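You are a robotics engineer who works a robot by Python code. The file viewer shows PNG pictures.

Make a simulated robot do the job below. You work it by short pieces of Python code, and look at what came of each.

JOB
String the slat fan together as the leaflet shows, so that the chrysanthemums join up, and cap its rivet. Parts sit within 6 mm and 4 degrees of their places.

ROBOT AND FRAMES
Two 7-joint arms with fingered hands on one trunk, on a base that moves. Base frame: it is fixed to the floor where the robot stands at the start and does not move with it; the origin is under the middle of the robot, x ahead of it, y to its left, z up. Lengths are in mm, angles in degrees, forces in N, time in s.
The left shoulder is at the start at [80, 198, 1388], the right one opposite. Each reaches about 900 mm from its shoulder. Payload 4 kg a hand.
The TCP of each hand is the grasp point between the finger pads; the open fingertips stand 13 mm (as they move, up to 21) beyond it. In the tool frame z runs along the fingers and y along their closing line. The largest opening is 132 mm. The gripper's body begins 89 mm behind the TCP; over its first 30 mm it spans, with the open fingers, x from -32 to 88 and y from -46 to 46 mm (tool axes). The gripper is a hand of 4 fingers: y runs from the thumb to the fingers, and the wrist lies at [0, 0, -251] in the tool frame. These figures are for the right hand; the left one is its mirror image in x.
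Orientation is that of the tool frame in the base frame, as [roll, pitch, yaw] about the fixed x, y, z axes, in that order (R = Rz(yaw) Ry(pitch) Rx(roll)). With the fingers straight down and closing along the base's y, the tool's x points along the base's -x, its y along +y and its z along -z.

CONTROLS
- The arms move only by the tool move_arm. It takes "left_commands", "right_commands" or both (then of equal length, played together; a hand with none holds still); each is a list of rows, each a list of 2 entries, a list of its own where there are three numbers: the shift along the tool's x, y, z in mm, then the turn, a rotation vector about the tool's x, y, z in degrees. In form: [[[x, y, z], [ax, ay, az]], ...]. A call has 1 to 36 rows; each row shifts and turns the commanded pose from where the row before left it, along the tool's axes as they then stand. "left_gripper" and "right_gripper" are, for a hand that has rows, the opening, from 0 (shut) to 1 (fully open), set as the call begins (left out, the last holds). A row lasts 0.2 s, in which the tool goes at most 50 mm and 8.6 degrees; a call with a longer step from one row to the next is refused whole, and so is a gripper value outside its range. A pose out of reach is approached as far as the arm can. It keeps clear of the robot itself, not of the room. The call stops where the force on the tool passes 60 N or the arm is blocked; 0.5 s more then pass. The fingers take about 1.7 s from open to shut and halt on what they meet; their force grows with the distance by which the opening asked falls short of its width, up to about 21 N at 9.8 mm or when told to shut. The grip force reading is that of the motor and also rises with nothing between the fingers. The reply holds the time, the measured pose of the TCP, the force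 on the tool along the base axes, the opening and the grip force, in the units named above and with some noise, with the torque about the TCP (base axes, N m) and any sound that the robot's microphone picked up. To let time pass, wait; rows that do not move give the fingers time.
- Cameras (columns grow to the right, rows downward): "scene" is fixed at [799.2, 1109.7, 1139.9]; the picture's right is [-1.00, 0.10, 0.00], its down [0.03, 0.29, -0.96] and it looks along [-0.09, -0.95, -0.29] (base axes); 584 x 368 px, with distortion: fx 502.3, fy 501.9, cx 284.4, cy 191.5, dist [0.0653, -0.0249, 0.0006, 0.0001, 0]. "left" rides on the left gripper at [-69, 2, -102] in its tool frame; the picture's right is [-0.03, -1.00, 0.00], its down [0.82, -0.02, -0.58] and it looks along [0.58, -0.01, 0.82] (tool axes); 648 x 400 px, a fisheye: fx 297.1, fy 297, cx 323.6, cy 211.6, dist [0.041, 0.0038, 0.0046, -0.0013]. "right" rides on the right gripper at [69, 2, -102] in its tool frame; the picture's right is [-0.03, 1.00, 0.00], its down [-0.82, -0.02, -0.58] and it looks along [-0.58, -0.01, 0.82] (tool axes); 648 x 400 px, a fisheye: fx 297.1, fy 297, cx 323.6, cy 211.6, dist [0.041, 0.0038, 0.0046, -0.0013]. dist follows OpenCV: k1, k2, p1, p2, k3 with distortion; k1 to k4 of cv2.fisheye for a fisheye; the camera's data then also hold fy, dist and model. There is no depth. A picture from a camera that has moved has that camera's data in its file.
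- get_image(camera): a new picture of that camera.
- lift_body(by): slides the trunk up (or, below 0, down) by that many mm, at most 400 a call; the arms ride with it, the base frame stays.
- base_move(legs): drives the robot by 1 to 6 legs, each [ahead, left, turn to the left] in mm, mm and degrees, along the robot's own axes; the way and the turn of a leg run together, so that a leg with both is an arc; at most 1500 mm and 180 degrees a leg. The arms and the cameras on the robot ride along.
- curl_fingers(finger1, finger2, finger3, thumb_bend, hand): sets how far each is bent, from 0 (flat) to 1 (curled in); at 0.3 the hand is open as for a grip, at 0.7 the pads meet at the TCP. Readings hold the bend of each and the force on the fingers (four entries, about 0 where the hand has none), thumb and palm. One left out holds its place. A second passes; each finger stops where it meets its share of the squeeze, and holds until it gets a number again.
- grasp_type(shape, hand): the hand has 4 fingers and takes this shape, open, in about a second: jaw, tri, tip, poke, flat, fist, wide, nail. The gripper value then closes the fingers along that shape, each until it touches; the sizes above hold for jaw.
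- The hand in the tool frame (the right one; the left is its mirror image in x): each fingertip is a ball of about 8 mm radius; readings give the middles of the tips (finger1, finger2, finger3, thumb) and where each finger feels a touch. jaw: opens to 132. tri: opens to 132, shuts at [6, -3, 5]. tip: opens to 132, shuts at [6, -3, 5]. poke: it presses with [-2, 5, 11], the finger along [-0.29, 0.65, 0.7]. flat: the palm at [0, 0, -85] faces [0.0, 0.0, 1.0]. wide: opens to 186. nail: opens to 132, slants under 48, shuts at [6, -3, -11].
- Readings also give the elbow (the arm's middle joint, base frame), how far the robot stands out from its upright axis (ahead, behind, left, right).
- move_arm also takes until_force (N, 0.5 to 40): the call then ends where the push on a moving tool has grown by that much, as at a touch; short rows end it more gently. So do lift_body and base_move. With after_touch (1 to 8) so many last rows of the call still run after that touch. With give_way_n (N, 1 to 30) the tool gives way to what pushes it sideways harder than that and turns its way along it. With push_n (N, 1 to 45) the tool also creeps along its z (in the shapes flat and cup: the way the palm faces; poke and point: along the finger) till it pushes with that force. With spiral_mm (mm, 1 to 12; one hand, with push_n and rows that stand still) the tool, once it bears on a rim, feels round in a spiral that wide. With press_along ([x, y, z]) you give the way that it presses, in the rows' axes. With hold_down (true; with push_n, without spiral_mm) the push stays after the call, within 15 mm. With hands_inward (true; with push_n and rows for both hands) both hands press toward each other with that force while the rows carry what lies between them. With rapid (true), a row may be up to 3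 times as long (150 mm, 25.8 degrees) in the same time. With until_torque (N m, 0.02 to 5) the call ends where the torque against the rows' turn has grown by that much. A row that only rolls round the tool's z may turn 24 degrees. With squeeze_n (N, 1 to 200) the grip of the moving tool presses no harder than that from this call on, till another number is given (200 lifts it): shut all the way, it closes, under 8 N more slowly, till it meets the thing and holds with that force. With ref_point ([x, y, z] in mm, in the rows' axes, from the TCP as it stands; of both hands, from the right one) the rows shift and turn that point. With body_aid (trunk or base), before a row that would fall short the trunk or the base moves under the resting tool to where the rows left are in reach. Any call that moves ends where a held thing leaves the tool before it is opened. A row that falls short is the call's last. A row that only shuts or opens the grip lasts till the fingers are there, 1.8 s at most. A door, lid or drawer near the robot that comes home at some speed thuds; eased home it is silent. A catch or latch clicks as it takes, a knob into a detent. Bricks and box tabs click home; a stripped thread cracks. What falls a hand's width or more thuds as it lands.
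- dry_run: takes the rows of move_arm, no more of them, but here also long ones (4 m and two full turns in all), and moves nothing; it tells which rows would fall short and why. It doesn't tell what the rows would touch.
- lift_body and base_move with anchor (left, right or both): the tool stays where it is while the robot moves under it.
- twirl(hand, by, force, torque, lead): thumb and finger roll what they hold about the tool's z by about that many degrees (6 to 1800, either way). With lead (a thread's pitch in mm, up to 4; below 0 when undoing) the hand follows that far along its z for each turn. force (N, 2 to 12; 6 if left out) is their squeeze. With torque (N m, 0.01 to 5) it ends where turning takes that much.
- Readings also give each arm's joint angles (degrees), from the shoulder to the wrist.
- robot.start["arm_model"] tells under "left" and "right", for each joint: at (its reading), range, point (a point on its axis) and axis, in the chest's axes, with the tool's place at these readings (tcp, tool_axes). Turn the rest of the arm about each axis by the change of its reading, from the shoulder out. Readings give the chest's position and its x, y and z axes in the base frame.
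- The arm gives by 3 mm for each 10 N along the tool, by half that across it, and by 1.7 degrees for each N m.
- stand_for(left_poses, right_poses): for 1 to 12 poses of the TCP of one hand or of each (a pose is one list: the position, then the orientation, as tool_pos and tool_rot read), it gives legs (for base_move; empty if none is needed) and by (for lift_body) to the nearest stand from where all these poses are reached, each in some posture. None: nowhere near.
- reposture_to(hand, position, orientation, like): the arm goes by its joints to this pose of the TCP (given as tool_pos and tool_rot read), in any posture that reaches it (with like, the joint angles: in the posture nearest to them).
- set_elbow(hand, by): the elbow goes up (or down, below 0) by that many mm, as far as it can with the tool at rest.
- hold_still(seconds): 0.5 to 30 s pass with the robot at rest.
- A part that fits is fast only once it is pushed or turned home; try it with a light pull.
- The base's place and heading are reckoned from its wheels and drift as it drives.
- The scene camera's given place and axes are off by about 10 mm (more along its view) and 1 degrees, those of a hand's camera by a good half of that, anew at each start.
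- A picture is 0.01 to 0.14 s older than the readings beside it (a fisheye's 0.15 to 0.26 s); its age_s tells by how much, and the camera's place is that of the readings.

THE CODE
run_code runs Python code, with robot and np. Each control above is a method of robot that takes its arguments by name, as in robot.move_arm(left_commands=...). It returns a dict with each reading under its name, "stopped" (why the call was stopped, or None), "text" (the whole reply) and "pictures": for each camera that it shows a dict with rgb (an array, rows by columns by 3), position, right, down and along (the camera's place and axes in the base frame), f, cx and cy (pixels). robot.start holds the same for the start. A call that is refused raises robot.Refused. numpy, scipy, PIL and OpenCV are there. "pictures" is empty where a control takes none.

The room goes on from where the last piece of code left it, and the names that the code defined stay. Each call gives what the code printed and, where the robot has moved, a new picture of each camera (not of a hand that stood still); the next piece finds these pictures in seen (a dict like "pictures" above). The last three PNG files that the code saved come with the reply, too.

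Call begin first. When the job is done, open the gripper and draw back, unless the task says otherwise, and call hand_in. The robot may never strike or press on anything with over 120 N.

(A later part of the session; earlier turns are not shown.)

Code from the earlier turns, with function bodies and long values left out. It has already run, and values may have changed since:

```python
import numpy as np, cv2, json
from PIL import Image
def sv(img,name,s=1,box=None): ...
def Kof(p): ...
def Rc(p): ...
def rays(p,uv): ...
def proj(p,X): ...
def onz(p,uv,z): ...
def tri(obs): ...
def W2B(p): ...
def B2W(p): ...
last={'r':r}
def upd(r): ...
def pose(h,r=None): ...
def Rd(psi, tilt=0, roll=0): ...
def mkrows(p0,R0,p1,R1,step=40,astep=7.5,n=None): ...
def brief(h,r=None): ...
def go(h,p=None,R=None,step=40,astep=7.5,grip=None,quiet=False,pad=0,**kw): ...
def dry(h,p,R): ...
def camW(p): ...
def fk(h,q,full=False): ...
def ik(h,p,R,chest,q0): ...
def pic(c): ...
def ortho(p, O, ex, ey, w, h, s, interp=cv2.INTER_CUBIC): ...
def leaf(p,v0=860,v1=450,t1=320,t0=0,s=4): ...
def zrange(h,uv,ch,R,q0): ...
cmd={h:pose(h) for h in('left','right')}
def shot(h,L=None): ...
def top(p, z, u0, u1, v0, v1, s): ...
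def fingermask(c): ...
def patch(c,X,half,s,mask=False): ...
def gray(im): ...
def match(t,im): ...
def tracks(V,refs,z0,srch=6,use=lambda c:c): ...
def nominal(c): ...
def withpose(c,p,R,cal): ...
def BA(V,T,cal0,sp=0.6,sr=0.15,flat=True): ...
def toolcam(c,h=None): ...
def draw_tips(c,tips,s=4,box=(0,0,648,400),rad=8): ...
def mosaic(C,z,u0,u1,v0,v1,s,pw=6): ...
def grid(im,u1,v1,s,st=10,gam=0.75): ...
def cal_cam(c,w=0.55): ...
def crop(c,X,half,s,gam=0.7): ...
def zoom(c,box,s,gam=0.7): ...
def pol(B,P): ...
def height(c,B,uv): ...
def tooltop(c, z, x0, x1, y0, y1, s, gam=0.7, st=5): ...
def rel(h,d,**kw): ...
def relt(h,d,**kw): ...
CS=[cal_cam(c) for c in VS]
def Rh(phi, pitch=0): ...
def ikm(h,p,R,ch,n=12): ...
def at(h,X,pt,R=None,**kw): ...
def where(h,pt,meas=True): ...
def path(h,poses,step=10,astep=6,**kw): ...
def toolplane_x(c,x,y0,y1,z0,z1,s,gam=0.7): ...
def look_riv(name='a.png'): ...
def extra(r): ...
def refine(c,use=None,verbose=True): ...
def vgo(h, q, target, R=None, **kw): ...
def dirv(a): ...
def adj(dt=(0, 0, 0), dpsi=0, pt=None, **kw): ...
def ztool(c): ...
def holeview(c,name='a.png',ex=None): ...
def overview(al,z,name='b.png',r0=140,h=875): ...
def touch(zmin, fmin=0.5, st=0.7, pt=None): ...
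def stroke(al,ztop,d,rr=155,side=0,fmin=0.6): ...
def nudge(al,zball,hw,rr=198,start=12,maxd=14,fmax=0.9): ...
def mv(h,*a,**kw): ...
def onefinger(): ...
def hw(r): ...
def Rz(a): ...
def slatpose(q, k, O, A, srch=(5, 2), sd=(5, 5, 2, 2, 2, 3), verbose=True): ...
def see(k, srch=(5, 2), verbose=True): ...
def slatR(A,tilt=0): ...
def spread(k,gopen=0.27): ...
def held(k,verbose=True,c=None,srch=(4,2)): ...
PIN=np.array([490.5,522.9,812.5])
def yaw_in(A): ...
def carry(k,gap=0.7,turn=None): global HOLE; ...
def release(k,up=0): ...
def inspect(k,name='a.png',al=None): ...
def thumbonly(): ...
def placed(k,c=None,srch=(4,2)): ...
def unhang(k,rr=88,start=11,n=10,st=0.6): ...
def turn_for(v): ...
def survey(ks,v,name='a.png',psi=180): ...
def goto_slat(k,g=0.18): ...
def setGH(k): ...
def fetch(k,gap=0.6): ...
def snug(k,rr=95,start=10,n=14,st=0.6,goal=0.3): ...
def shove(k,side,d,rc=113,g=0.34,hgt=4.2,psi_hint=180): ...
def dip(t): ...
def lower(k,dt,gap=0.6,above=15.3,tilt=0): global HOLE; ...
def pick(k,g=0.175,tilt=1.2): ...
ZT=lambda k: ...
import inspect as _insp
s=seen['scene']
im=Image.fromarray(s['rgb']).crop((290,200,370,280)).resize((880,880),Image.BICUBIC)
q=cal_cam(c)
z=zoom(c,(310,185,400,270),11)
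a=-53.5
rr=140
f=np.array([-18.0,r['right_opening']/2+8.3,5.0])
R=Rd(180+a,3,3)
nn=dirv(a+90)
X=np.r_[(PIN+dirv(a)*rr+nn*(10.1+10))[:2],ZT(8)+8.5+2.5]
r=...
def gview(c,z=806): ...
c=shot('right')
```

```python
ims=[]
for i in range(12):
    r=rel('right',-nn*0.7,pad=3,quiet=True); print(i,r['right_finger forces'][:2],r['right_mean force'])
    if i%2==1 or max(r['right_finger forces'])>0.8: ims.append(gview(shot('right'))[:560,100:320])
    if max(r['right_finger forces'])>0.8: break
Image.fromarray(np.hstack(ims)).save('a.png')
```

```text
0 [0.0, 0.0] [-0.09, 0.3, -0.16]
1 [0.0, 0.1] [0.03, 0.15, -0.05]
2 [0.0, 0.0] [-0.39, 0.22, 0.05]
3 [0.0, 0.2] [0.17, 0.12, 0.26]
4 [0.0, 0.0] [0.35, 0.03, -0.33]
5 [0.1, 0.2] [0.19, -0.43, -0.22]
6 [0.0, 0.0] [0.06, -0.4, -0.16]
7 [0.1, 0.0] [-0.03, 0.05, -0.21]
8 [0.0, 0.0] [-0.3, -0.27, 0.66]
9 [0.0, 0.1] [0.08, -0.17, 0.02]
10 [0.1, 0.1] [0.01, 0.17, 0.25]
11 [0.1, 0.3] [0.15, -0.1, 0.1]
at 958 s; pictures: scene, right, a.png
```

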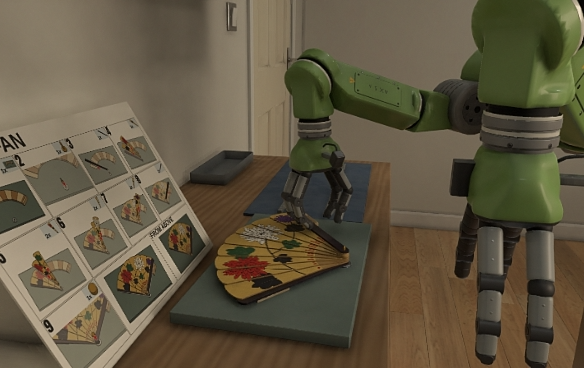

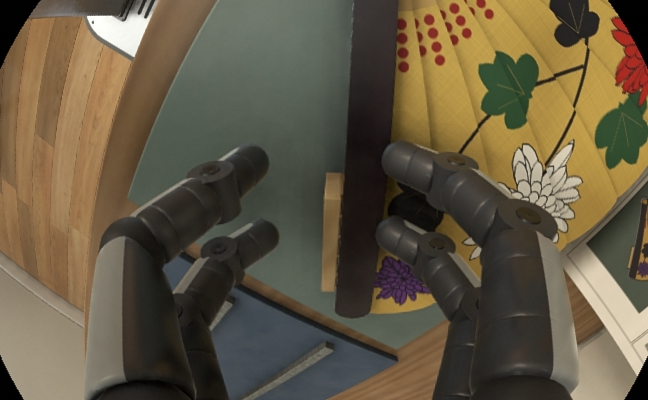

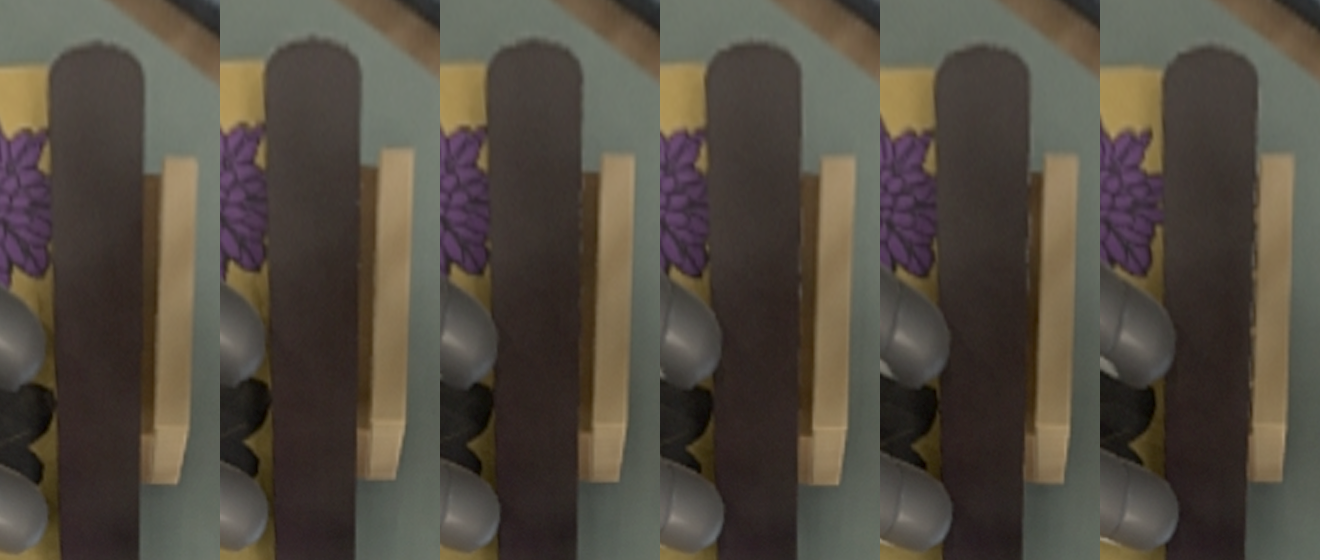

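```python
rel('right',nn*1.5+[0,0,3],step=2,quiet=True); rel('right',[0,0,45],step=12,quiet=True)
c=inspect(9,'a.png',al=-50)
mv('right',np.r_[(PIN+dirv(-2)*45)[:2],900],Rd(178),grip=1,pad=5,quiet=True)
c=shot('right'); q=cal_cam(c)
Image.fromarray(grid(top(q,796,470,720,340,700,3.4),720,700,3.4)).save('b.png')
```

```text
at 964 s; pictures: scene, right, a.png, b.png
```

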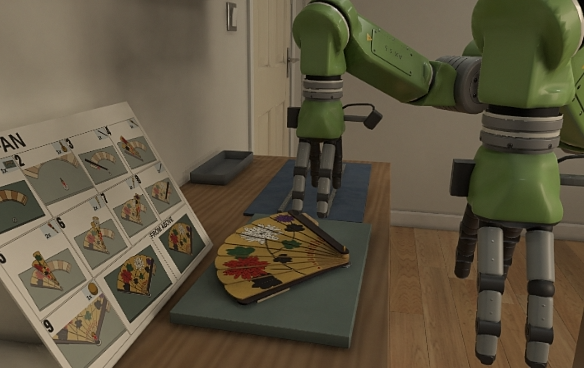

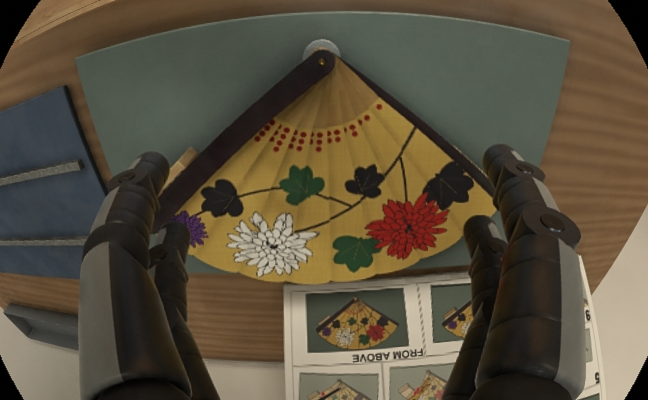

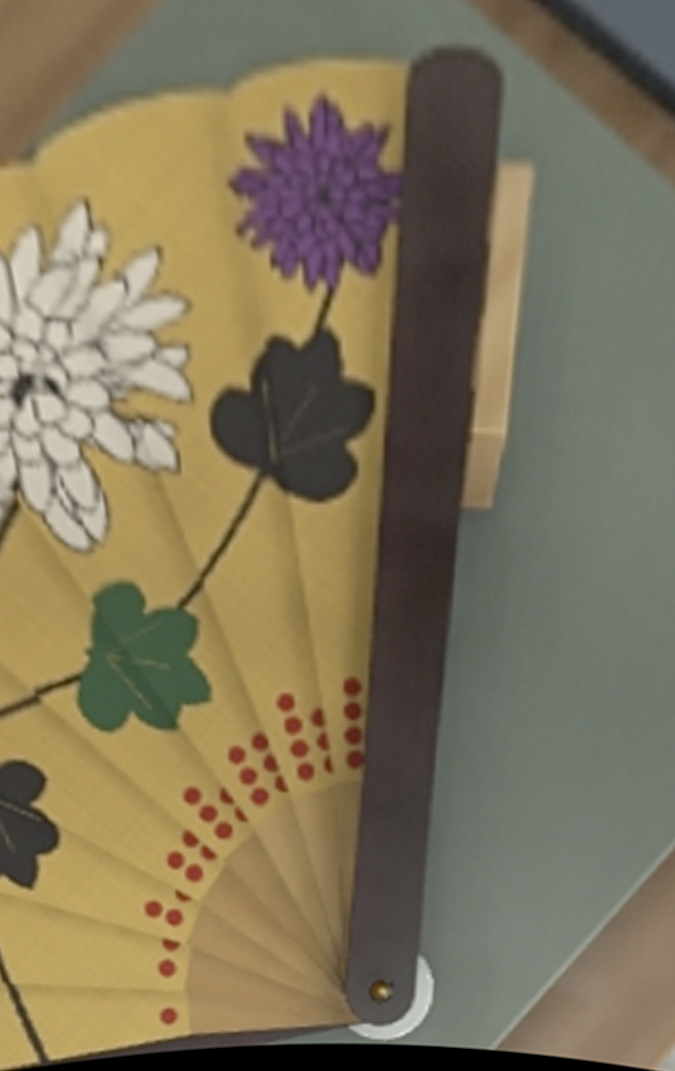

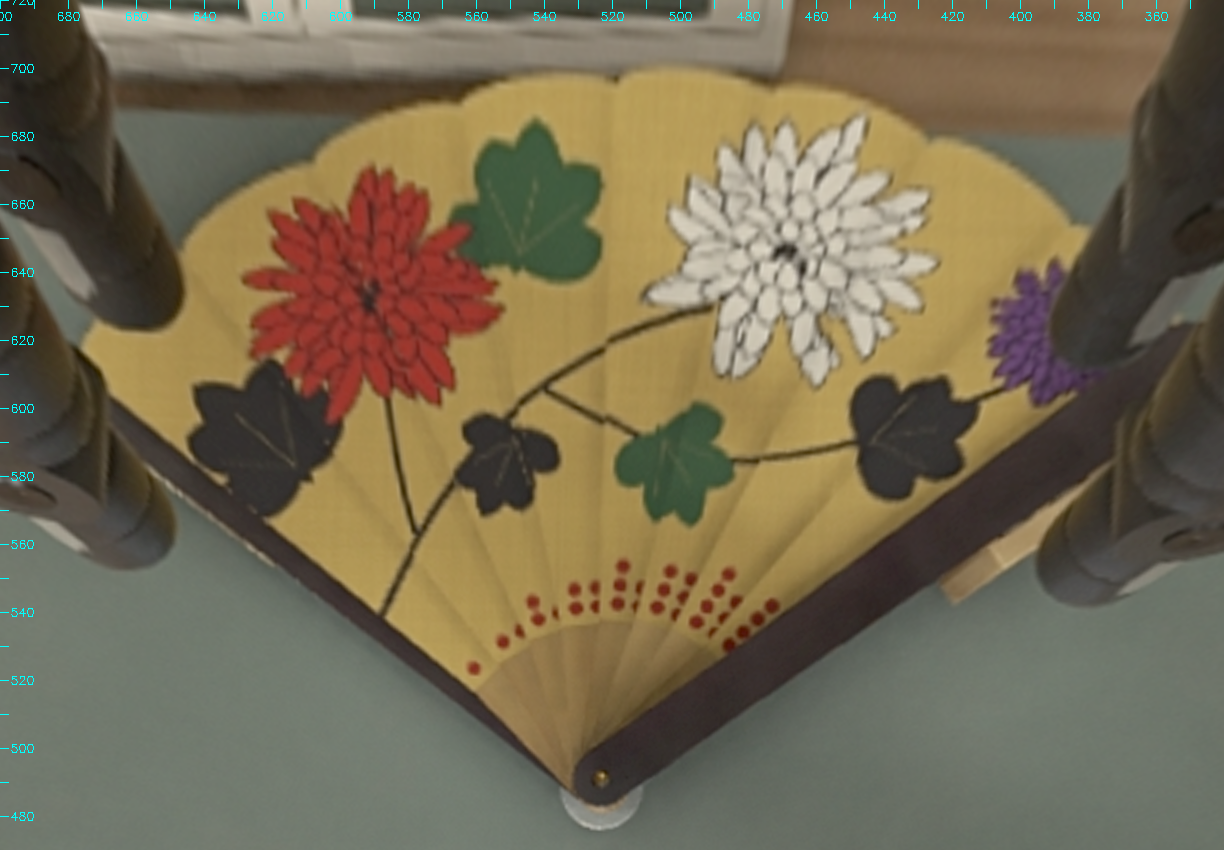

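```python
CAP=np.array([601.9,-212.7,776.6])
mv('right',[548,330,880],Rd(180),quiet=True)
mv('right',[CAP[0]+18,CAP[1],850],Rd(180),quiet=True)
r=upd(robot.grasp_type(shape='nail',hand='right')); print(r['text'])
r=mv('right',[CAP[0]+18,CAP[1],800],Rd(180),grip=0.2,step=10,pad=8,quiet=True); print(r['right_opening'],r['right_fingertips'])
CS=[]; c=shot('right',CS); q=cal_cam(c)
Image.fromarray(grid(top(q,CAP[2],575,630,-240,-185,16),630,-185,16,st=5)).save('a.png')
```

```text
time: 970.0
left_tool_pos: [565.2, 691.8, 902.7]
left_tool_rot: [-180.0, 0.0, -18.0]
left_wrist_force: [-0.8, -0.3, 0.9]
left_torque: [-0.04, 0.01, -0.01]
left_opening: 131.6
left_gripper_force: 0.0
left_shape: jaw
left_bend: [0.3, 0.3, 0.3, 0.3]
left_finger forces: [0.0, 0.0, 0.0, 0.0, 0.1, 0.0]
left_fingertips: [[-17.3, 73.5, 4.6], [18.2, 74.5, 4.2], [18.3, -74.3, 5.4], [-18.3, -73.3, 4.8]]
left_joint angles: [56.7, -40.4, 65.0, 93.4, 106.1, 163.7, -40.8]
left_elbow: [339.9, 511.8, 1039.7]
right_tool_pos: [525.1, -392.8, 849.4]
right_tool_rot: [180.0, 0.2, 162.3]
right_wrist_force: [0.8, -0.3, -0.1]
right_torque: [-0.01, 0.01, 0.03]
right_opening: 132.3
right_gripper_force: 0.0
right_shape: nail
right_bend: [0.3, 0.3, 0.3, 0.3]
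right_finger forces: [0.0, 0.1, 0.0, 0.0, 0.1, 0.0]
right_fingertips: [[17.2, 74.4, 5.6], [-17.5, 74.5, 5.4], [-18.1, -74.1, 5.7], [18.6, -74.4, 5.6]]
right_joint angles: [43.0, 59.6, 1.9, 21.8, 149.4, 100.0, 16.1]
right_elbow: [376.5, -126.7, 1170.8]
trunk travel left (down, up): [-716.0, 124.0]
robot x, y, heading: [208.3, 352.6, -17.7]
stands out: [582.0, 275.0, 514.0, 697.0]
chest position: [210.3, 350.6, 1308.8]
chest axes: [[0.9526, -0.3041, -0.0018], [0.3041, 0.9526, 0.001], [0.0014, -0.0015, 1.0]]
cmd reset ['right hand out of reach, approached as far as the arm can: row 3 (row 3: the arm is stretched; short by 11.0 mm and 0.0 degrees)']
Traceback (most recent call last):
  File "code112", line 5, in <module>
    r=mv('right',[CAP[0]+18,CAP[1],800],Rd(180),grip=0.2,step=10,pad=8,quiet=True); print(r['right_opening'],r['right_fingertips'])
  File "code61", line 5, in mv
    if 'out of reach' in r['text']: raise RuntimeError('out of reach')
                                    ^^^^^^^^^^^^^^^^^^^^^^^^^^^^^^^^^^
RuntimeError: out of reach
at 971 s; pictures: scene, right
```

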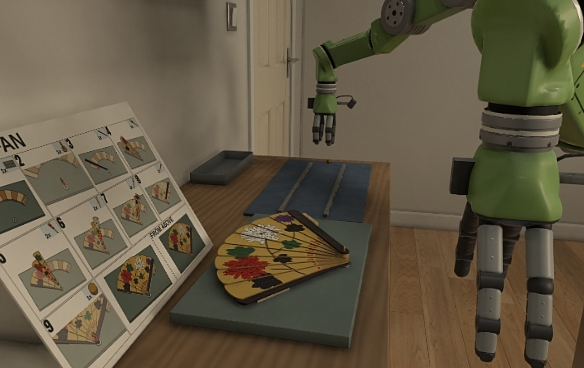

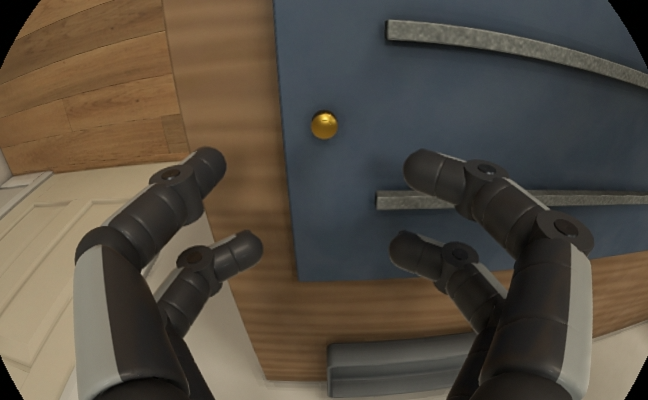

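```python
print(cmd['right'][0],pose('right')[0])
am=robot.start['arm_model']; print({k:(v if k!='right' and k!='left' else None) for k,v in am.items()})
print(am['right'])
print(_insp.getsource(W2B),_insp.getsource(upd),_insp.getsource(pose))
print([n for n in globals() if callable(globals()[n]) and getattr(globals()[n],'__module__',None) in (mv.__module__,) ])
```

```text
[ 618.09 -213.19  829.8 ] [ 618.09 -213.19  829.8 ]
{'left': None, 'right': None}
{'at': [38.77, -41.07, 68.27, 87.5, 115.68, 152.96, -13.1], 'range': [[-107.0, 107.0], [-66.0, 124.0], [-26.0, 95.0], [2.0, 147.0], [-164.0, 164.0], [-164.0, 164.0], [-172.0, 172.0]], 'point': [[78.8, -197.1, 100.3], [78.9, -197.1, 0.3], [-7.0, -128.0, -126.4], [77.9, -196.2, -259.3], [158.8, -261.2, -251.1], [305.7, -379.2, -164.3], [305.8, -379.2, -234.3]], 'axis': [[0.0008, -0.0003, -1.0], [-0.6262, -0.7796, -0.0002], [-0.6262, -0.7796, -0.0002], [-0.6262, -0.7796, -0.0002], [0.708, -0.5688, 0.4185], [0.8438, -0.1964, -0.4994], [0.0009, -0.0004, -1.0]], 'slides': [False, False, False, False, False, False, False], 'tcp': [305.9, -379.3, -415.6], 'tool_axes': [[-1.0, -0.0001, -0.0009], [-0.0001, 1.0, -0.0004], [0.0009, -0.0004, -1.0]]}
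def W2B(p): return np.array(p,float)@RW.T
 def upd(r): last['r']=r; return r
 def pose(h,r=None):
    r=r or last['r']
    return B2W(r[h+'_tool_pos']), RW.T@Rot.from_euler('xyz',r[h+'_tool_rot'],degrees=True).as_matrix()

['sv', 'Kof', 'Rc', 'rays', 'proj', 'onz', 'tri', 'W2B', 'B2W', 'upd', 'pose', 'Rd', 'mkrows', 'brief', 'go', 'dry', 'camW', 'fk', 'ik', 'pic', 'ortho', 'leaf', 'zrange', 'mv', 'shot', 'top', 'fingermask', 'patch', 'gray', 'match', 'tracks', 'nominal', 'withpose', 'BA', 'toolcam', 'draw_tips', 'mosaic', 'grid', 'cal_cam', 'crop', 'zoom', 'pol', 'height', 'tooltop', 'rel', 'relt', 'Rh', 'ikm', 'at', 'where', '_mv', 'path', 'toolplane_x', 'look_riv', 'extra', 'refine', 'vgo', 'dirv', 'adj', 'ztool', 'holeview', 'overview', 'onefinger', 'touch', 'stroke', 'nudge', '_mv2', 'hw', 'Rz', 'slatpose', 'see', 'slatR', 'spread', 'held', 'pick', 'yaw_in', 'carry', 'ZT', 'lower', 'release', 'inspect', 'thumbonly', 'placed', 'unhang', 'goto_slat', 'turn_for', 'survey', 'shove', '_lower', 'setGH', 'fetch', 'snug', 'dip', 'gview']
at 971 s; pictures: none, as the robot has not moved
```

```python
mv('right',[580,-150,920],Rd(180),quiet=True)
r=upd(robot.base_move(legs=[[0,-120,0]])); print(r['stopped'],r['robot x, y, heading'],extra(r))
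r=upd(robot.lift_body(by=-50)); print(r['stopped'],r['chest position'],extra(r))
for h in ('left','right'): cmd[h]=pose(h)
print(cmd['right'][0],cmd['left'][0])
```

```text
None [171.0, 239.6, -18.0] []
None [173.9, 240.3, 1258.7] []
[ 577.68 -269.33  872.6 ] [330.   710.54 852.4 ]
at 976 s; pictures: scene, right, left
```

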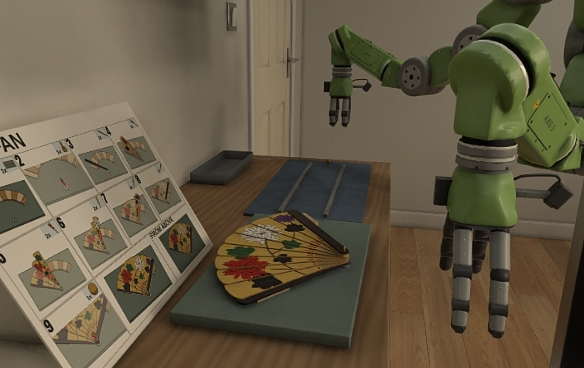

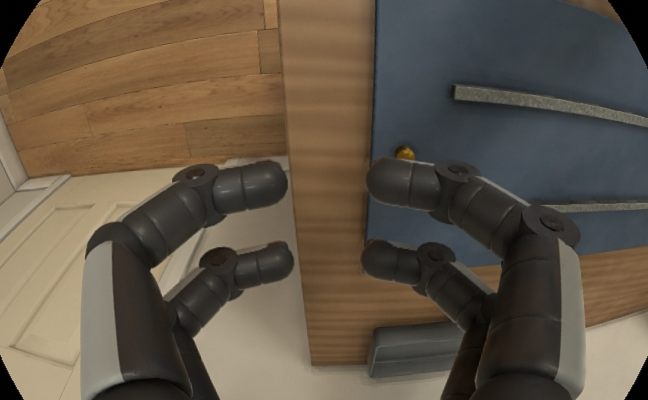

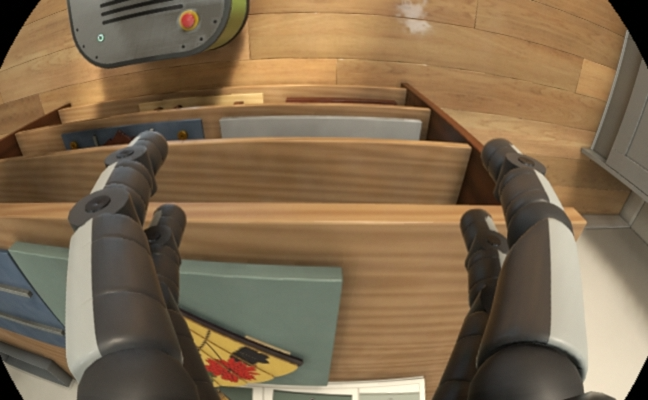

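```python
mv('left',[330,820,900],quiet=True)
print(dry('right',[508,523,803],Rd(180))[:400])
print(dry('right',[620,-213,766],Rd(180))[:400])
mv('right',[CAP[0]+18,CAP[1],840],Rd(180),quiet=True,pad=3)
CS=[]; c=shot('right',CS); q=cal_cam(c)
a=grid(top(q,CAP[2],580,625,-235,-190,12),625,-190,12,st=5)
r=mv('right',[CAP[0]+58,CAP[1],800],Rd(180),step=10,pad=4,quiet=True); print(r['right_opening'],r['right_fingertips'])
c=shot('right',CS); q=cal_cam(c)
b=grid(top(q,CAP[2],580,625,-235,-190,12),625,-190,12,st=5)
Image.fromarray(np.hstack([a,b])).save('a.png')
Image.fromarray(zoom(c,(240,130,420,300),5.5)).save('b.png')
```

```text
every row is in reach
right fingertips at the last pose, as now bent (base frame): [[631.0, 372.0, 816.0], [666.0, 361.0, 816.0], [653.0, 320.0, 816.0], [619.0, 332.0, 816.0]]
every row is in reach
right fingertips at the last pose, as now bent (base frame): [[516.0, -364.0, 777.0], [550.0, -375.0, 777.0], [537.0, -416.0, 777.0], [503.0, -404.0, 777.0]]
26.2 [[18.3, 21.2, -11.2], [-18.5, 21.4, -11.3], [-18.1, -22.5, -11.3], [18.0, -20.8, -10.5]]
at 981 s; pictures: scene, right, left, a.png, b.png
```

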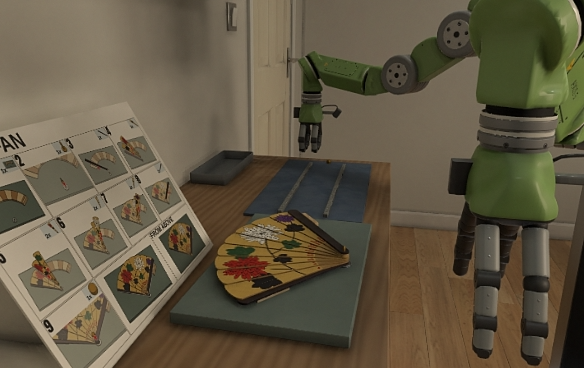

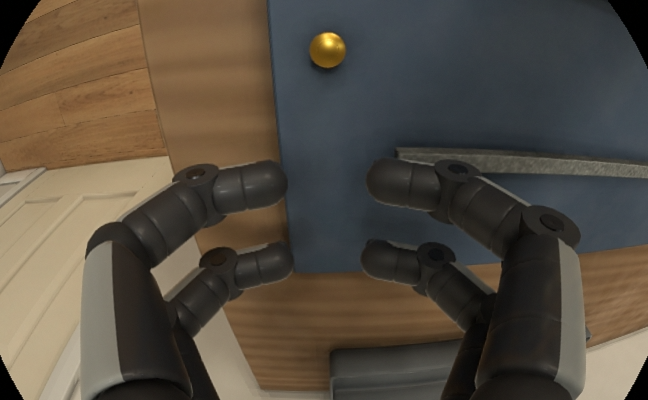

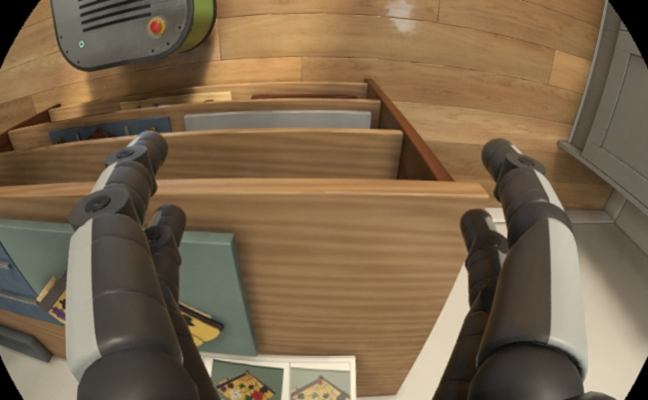

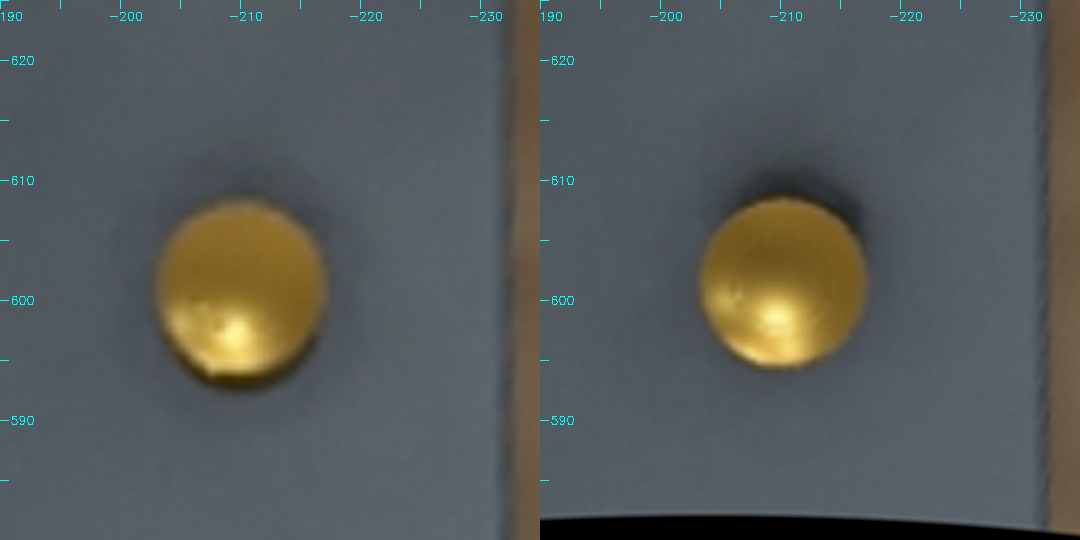

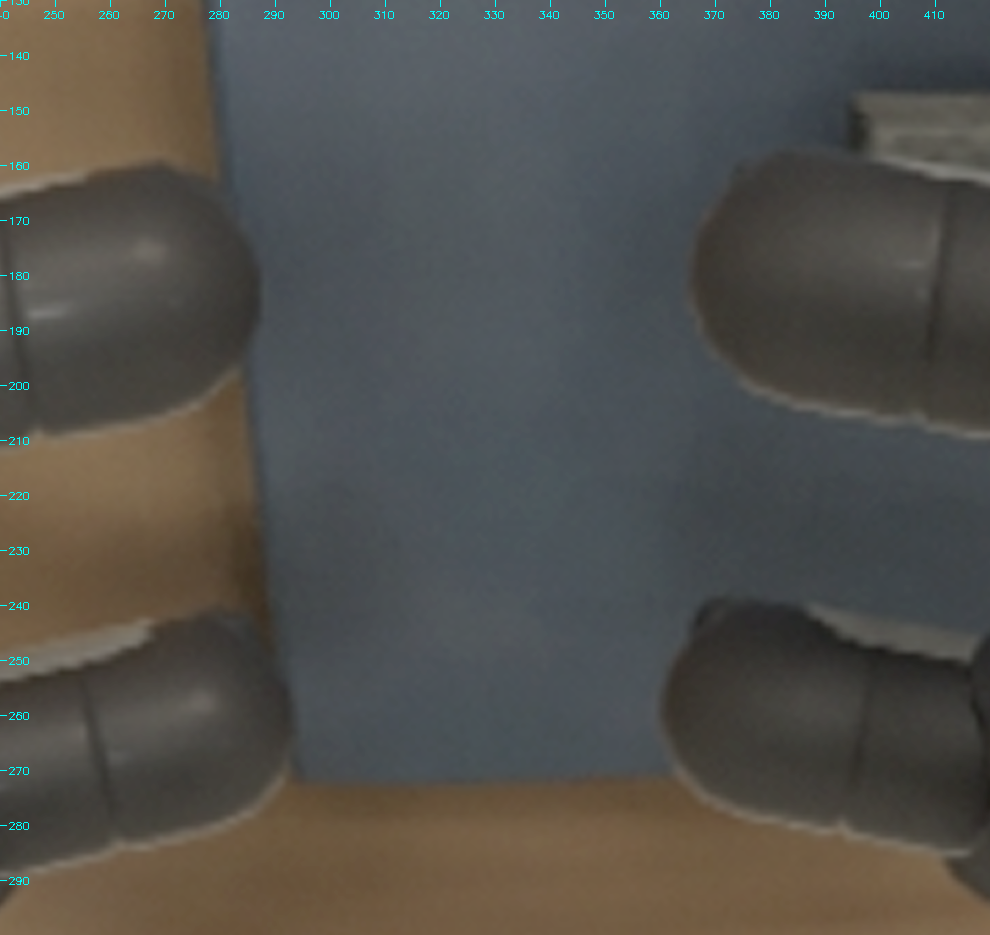

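```python
CAP=np.array([601.5,-210.2,776.6])
ims=[]
for du,z,tilt in ((-5,790,0),(-45,790,0)):
    r=mv('right',[CAP[0]+du,CAP[1],z],Rd(180,tilt),step=10,pad=4,quiet=True)
    c=shot('right',CS); q=cal_cam(c); px=proj(q,CAP)[0]; print(px,[proj(q,np.r_[CAP[:2],zz])[0] for zz in(769,776.6)], q['position'])
    x,y=int(px[0]),int(px[1]); ims.append(zoom(c,(x-30,y-35,x+30,y+25),10)[::-1,::-1])
Image.fromarray(np.hstack(ims)).save('a.png')
```

```text
[324.23 201.14] [array([324.06, 192.27]), array([324.23, 201.14])] [ 530.06 -210.1   887.19]
[327.2  265.32] [array([326.96, 255.47]), array([327.2 , 265.32])] [ 489.5  -210.99  887.67]
at 986 s; pictures: scene, right, a.png
```

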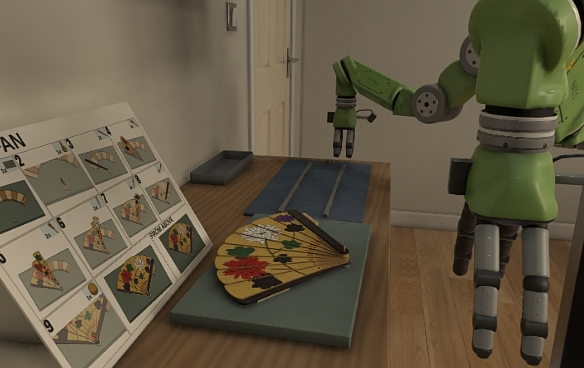

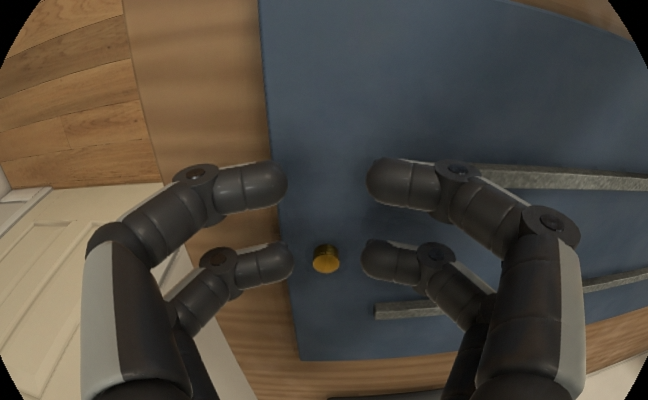

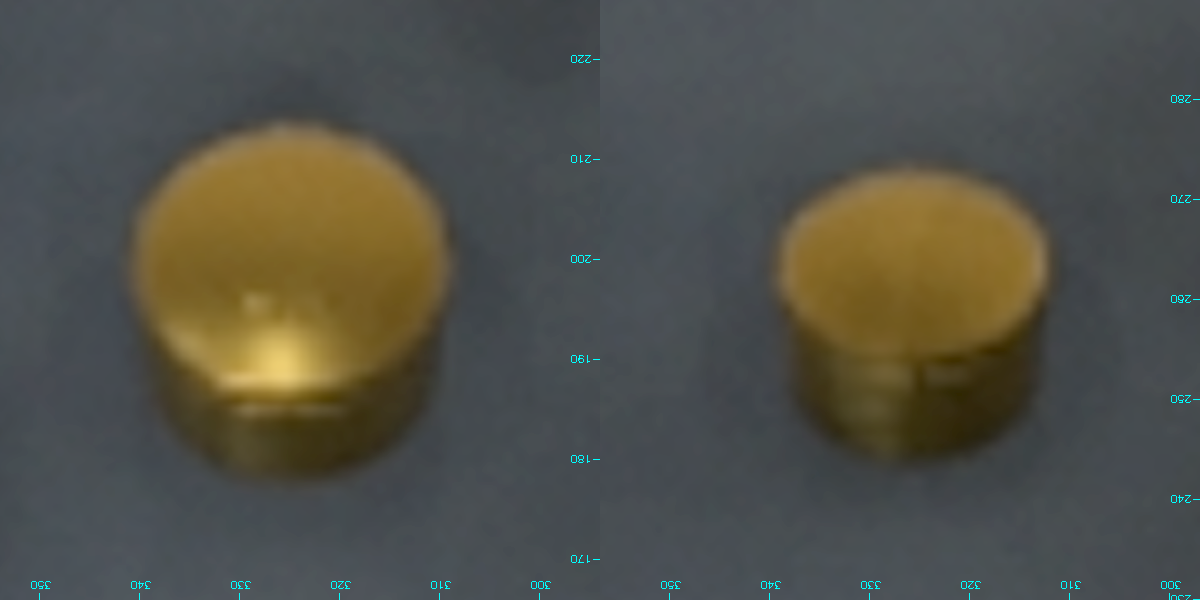

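```python
NP=np.array([18.0,0.0,-11.0])
R=Rd(183,-1.0)
at('right',CAP+[0,0,14],NP,R,grip=0.18,step=12,pad=2,quiet=True)
r=at('right',CAP+[0,0,3],NP,R,step=4,pad=4,quiet=True); print(r['right_opening'],r['right_finger forces'],r['right_fingertips'])
c=shot('right'); zt=ztool(c); print(zt)
def capview(c,z,s=18):
    im=tooltop(c,z,0,36,-28,28,s)
    cv2.circle(im,(28*s,18*s),7*s,(0,255,0),1); cv2.drawMarker(im,(28*s,18*s),(0,255,0),cv2.MARKER_CROSS,14,1)
    return im
Image.fromarray(np.vstack([capview(c,-11),capview(c,-8)])).save('a.png')
```

```text
23.7 [0.1, 0.0, 0.0, 0.1, 0.0, 0.0] [[17.2, 19.9, -11.3], [-17.8, 19.3, -11.0], [-17.8, -20.3, -10.1], [17.7, -19.9, -10.7]]
767.6477093361773
at 989 s; pictures: scene, right, a.png
```

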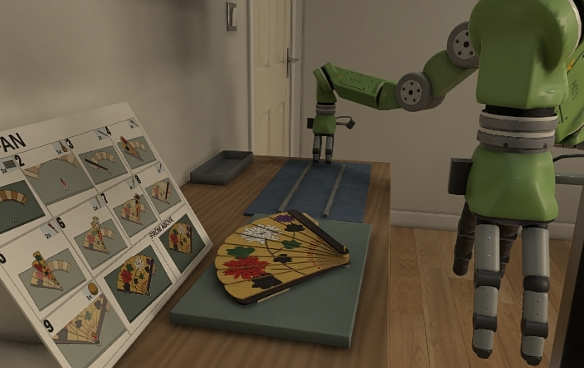

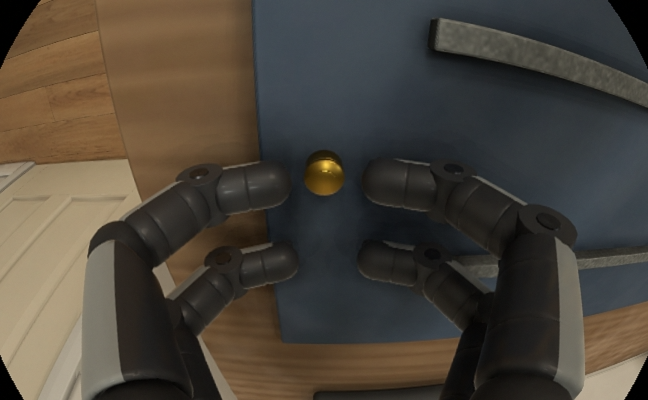

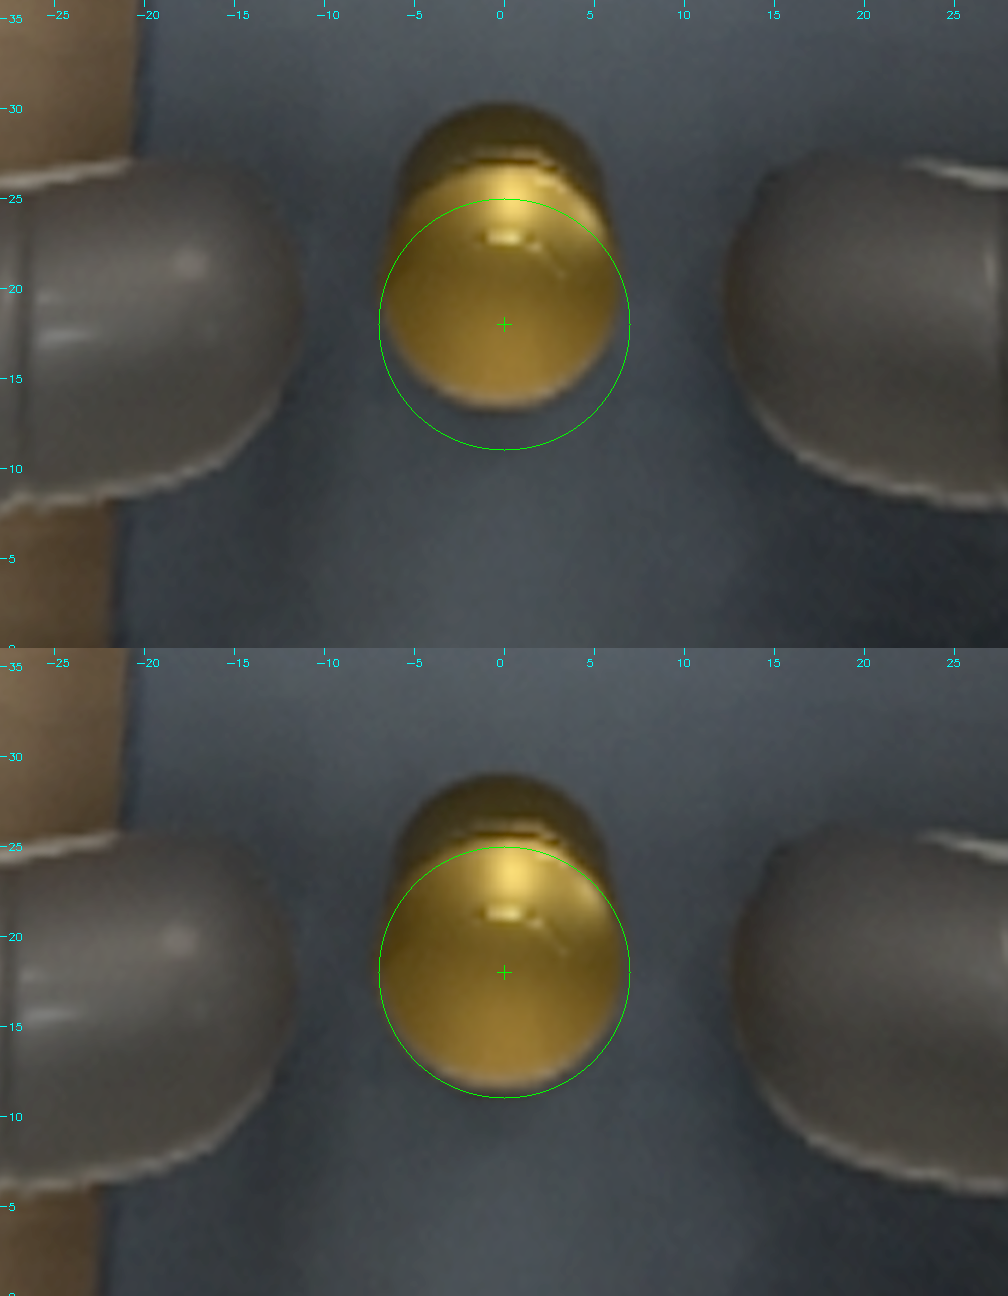

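```python
relt('right',[0,-0.7,0],pad=1,quiet=True)
for i in range(8):
    r=rel('right',[0,0,-0.8],pad=3,quiet=True); print(r['right_finger forces'],r['right_mean force'],pose('right')[0][2])
    if sum(r['right_finger forces'])>1.2: break
c=shot('right'); zt=ztool(c); print(zt)
Image.fromarray(capview(c,-11,22)).save('a.png')
```

```text
[0.0, 0.0, 0.0, 0.0, 0.0, 0.1] [0.23, -0.23, 0.16] 769.3
[0.0, 0.0, 0.0, 0.1, 0.0, 0.0] [0.0, -0.05, 0.17] 768.0
[0.0, 0.0, 0.1, 0.1, 0.1, 0.0] [-0.17, 0.13, 0.24] 767.9
[0.1, 0.1, 0.0, 0.0, 0.0, 0.1] [0.08, 0.07, 0.11] 764.8
[0.1, 0.0, 0.1, 0.0, 0.0, 0.0] [-0.03, -0.16, 0.15] 764.8
[0.5, 0.1, 0.0, 0.0, 0.3, 0.0] [0.33, -0.08, 0.99] 766.2
[1.1, 0.0, 0.0, 0.0, 1.2, 0.0] [0.41, 0.35, 2.05] 766.3
764.3995456248068
at 996 s; pictures: scene, right, a.png
```

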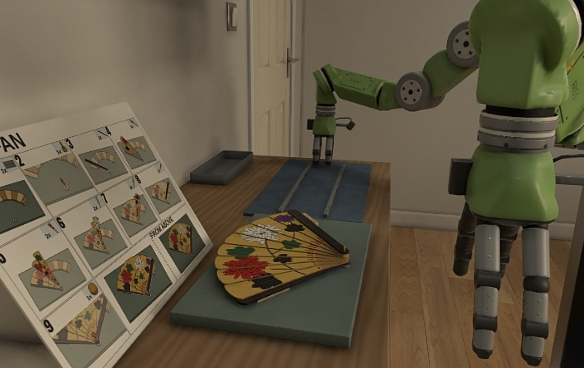

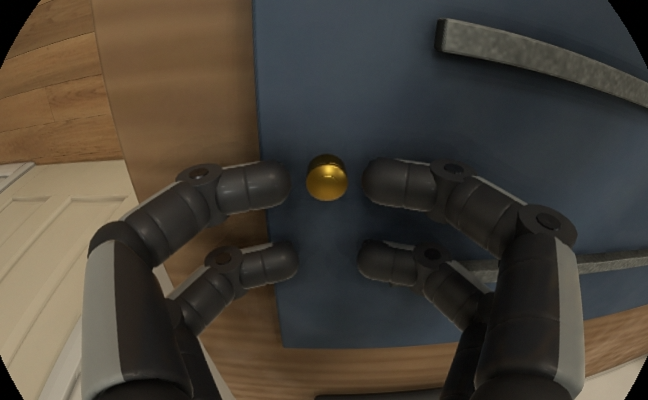

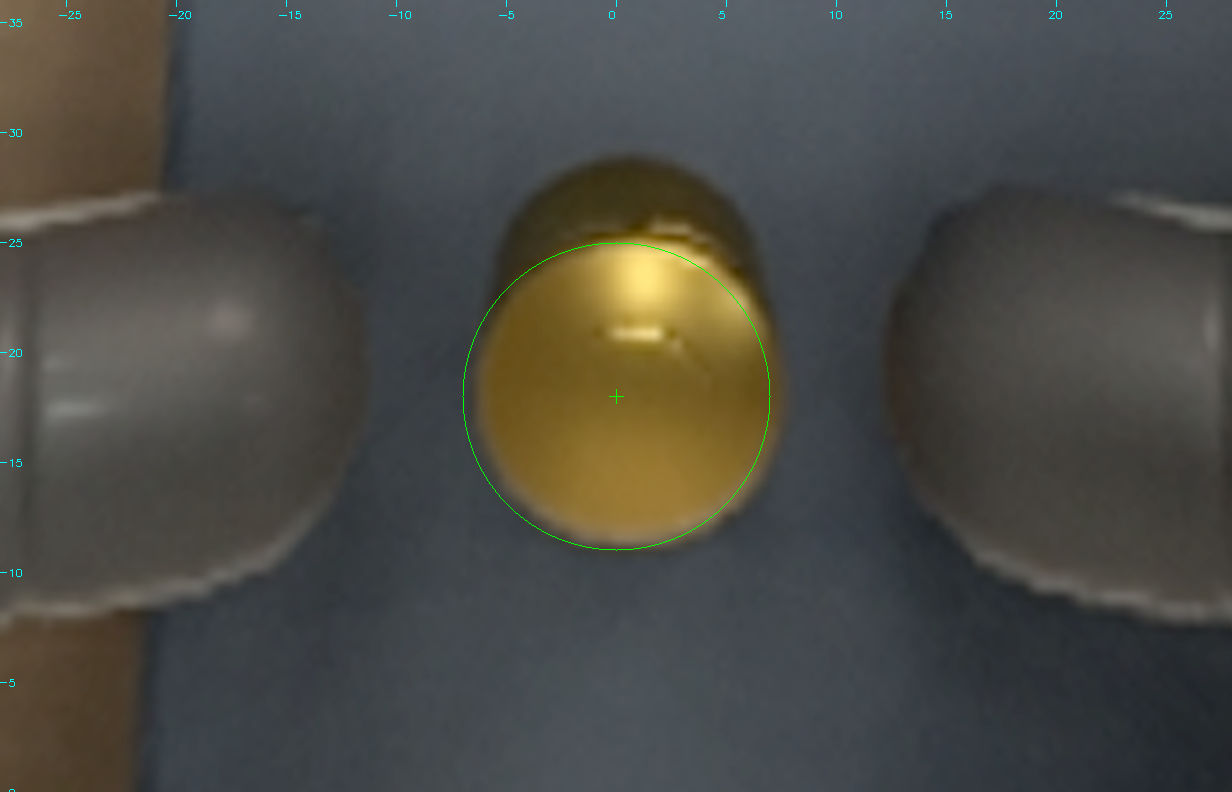

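```python
r=mv('right',grip=0.0,squeeze_n=4,pad=6,quiet=True); print(r['right_finger forces'],r['right_opening'],r['right_mean force'])
ims=[capview(shot('right'),-11,11)]
r=rel('right',[0,0,5.5],step=2,pad=2,quiet=True); print(r['right_finger forces'],r['right_opening'],r['right_mean force'])
ims.append(capview(shot('right'),-11,11))
for i in range(4):
    r=upd(robot.hold_still(seconds=2.5)); print(r['right_finger forces'],r['right_opening'],r['right_fingertips'])
    ims.append(capview(shot('right'),-11,11))
Image.fromarray(np.vstack([np.hstack(ims[i:i+2]) for i in (0,2,4)])).save('a.png')
```

```text
[3.8, 0.0, 0.1, 0.0, 5.5, 0.0] 6.4 [0.18, -0.08, 1.97]
[3.6, 0.1, 0.0, 0.0, 3.7, 0.1] 5.5 [0.0, 0.24, -0.14]
[3.8, 0.1, 0.0, 0.0, 3.7, 0.1] 5.5 [[18.0, 12.1, -10.7], [-18.8, 6.8, -12.1], [-17.0, -5.6, -11.9], [18.1, -14.1, -10.6]]
[3.7, 0.0, 0.1, 0.1, 3.8, 0.0] 5.5 [[18.0, 12.1, -10.7], [-18.8, 6.8, -12.1], [-17.0, -5.6, -11.9], [18.1, -14.1, -10.6]]
[3.7, 0.0, 0.1, 0.0, 3.7, 0.1] 5.5 [[18.0, 12.1, -10.7], [-18.8, 6.8, -12.1], [-17.0, -5.6, -11.9], [18.1, -14.1, -10.6]]
[3.7, 0.0, 0.0, 0.0, 3.7, 0.0] 5.5 [[18.0, 12.1, -10.7], [-18.8, 6.8, -12.1], [-17.0, -5.6, -11.9], [18.1, -14.1, -10.6]]
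at 1008 s; pictures: scene, right, a.png
```

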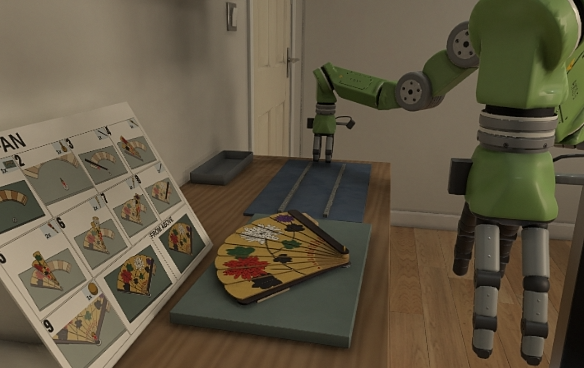

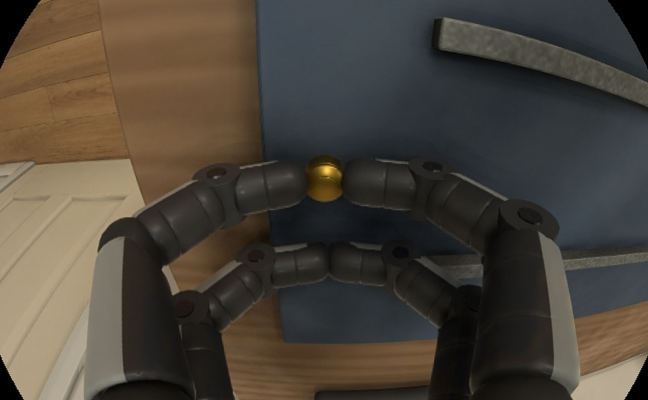

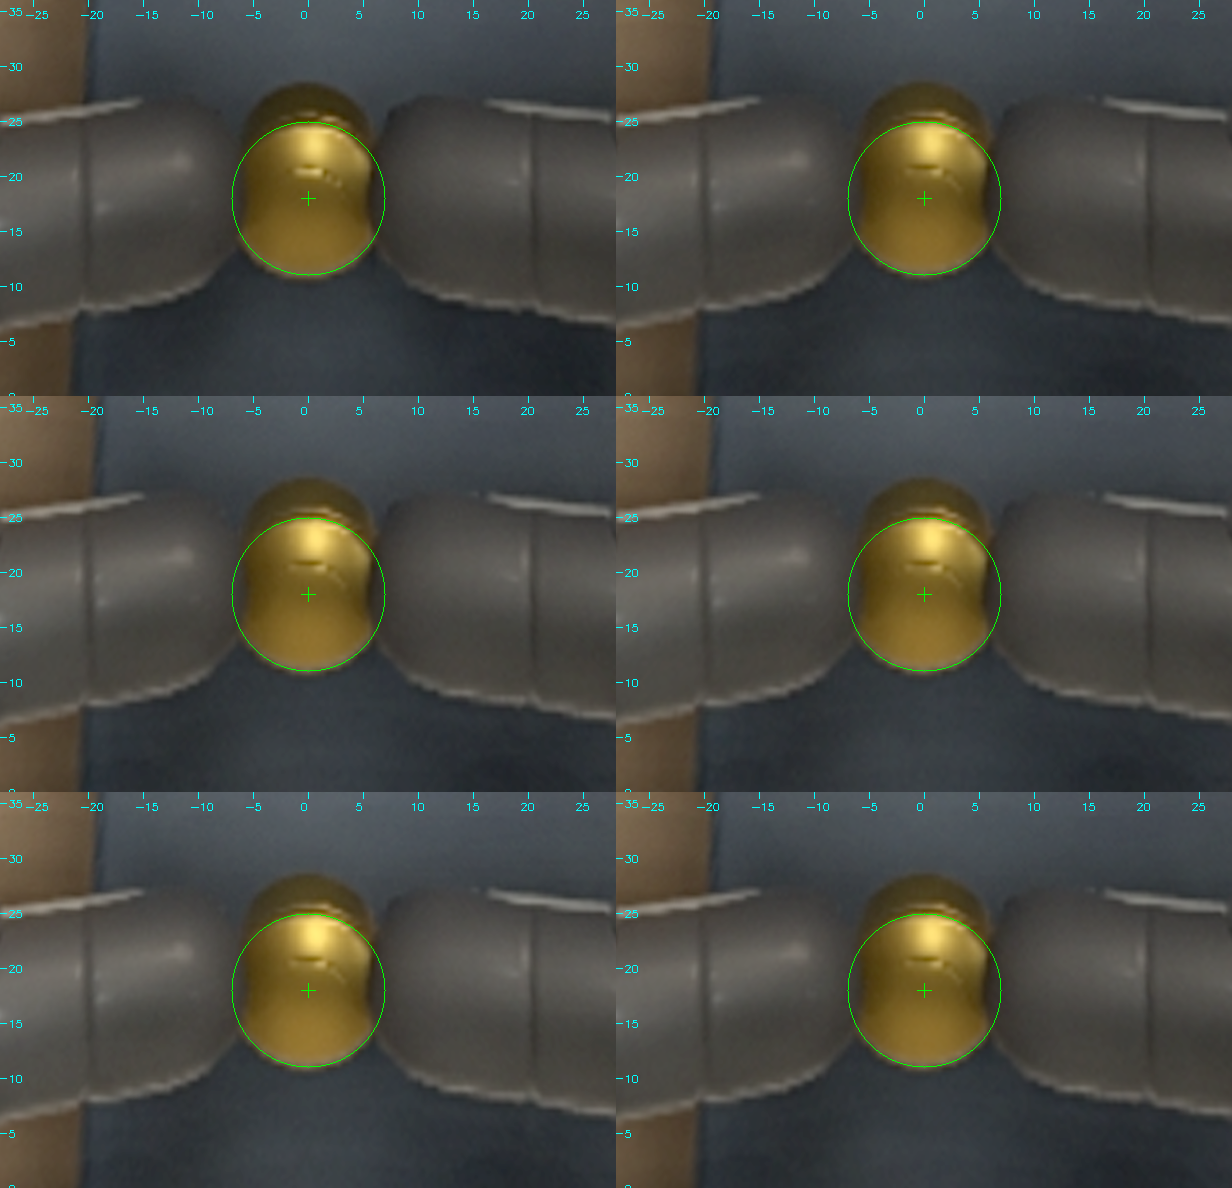

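```python
CB=np.array([17.9,-0.1,-3.0])   # cap's bottom centre in the tool frame
R=Rd(183,-1.0); Rp=Rd(180,-1.0)
p=cmd['right'][0]
mv('right',[p[0],p[1],792],R,step=8,quiet=True)
mv('right',[550,290,797],Rp,step=25,quiet=True); print(last['r']['right_finger forces'])
mv('right',[548,335,826],Rp,step=15,quiet=True)
PS=[]
r=at('right',[PIN[0]+45,PIN[1],826],CB,Rp,step=20,pad=4,quiet=True); c1=shot('right',PS)
r=at('right',[PIN[0]+20,PIN[1],826],CB,Rp,step=8,pad=4,quiet=True); c2=shot('right',PS); print(r['right_finger forces'],r['right_opening'])
ims=[]
for c in PS:
    q=cal_cam(c); ims.append(grid(top(q,806,472,512,505,541,16),512,541,16,st=5)); print(q['position'])
Image.fromarray(np.hstack(ims)).save('a.png')
Image.fromarray(capview(c2,-11,16)).save('b.png')
```

```text
[4.0, 0.1, 0.1, 0.0, 3.9, 0.0]
[4.0, 0.1, 0.0, 0.0, 4.0, 0.1] 5.1
[484.02 523.   917.19]
[458.14 522.67 918.63]
at 1020 s; pictures: scene, right, a.png, b.png
```

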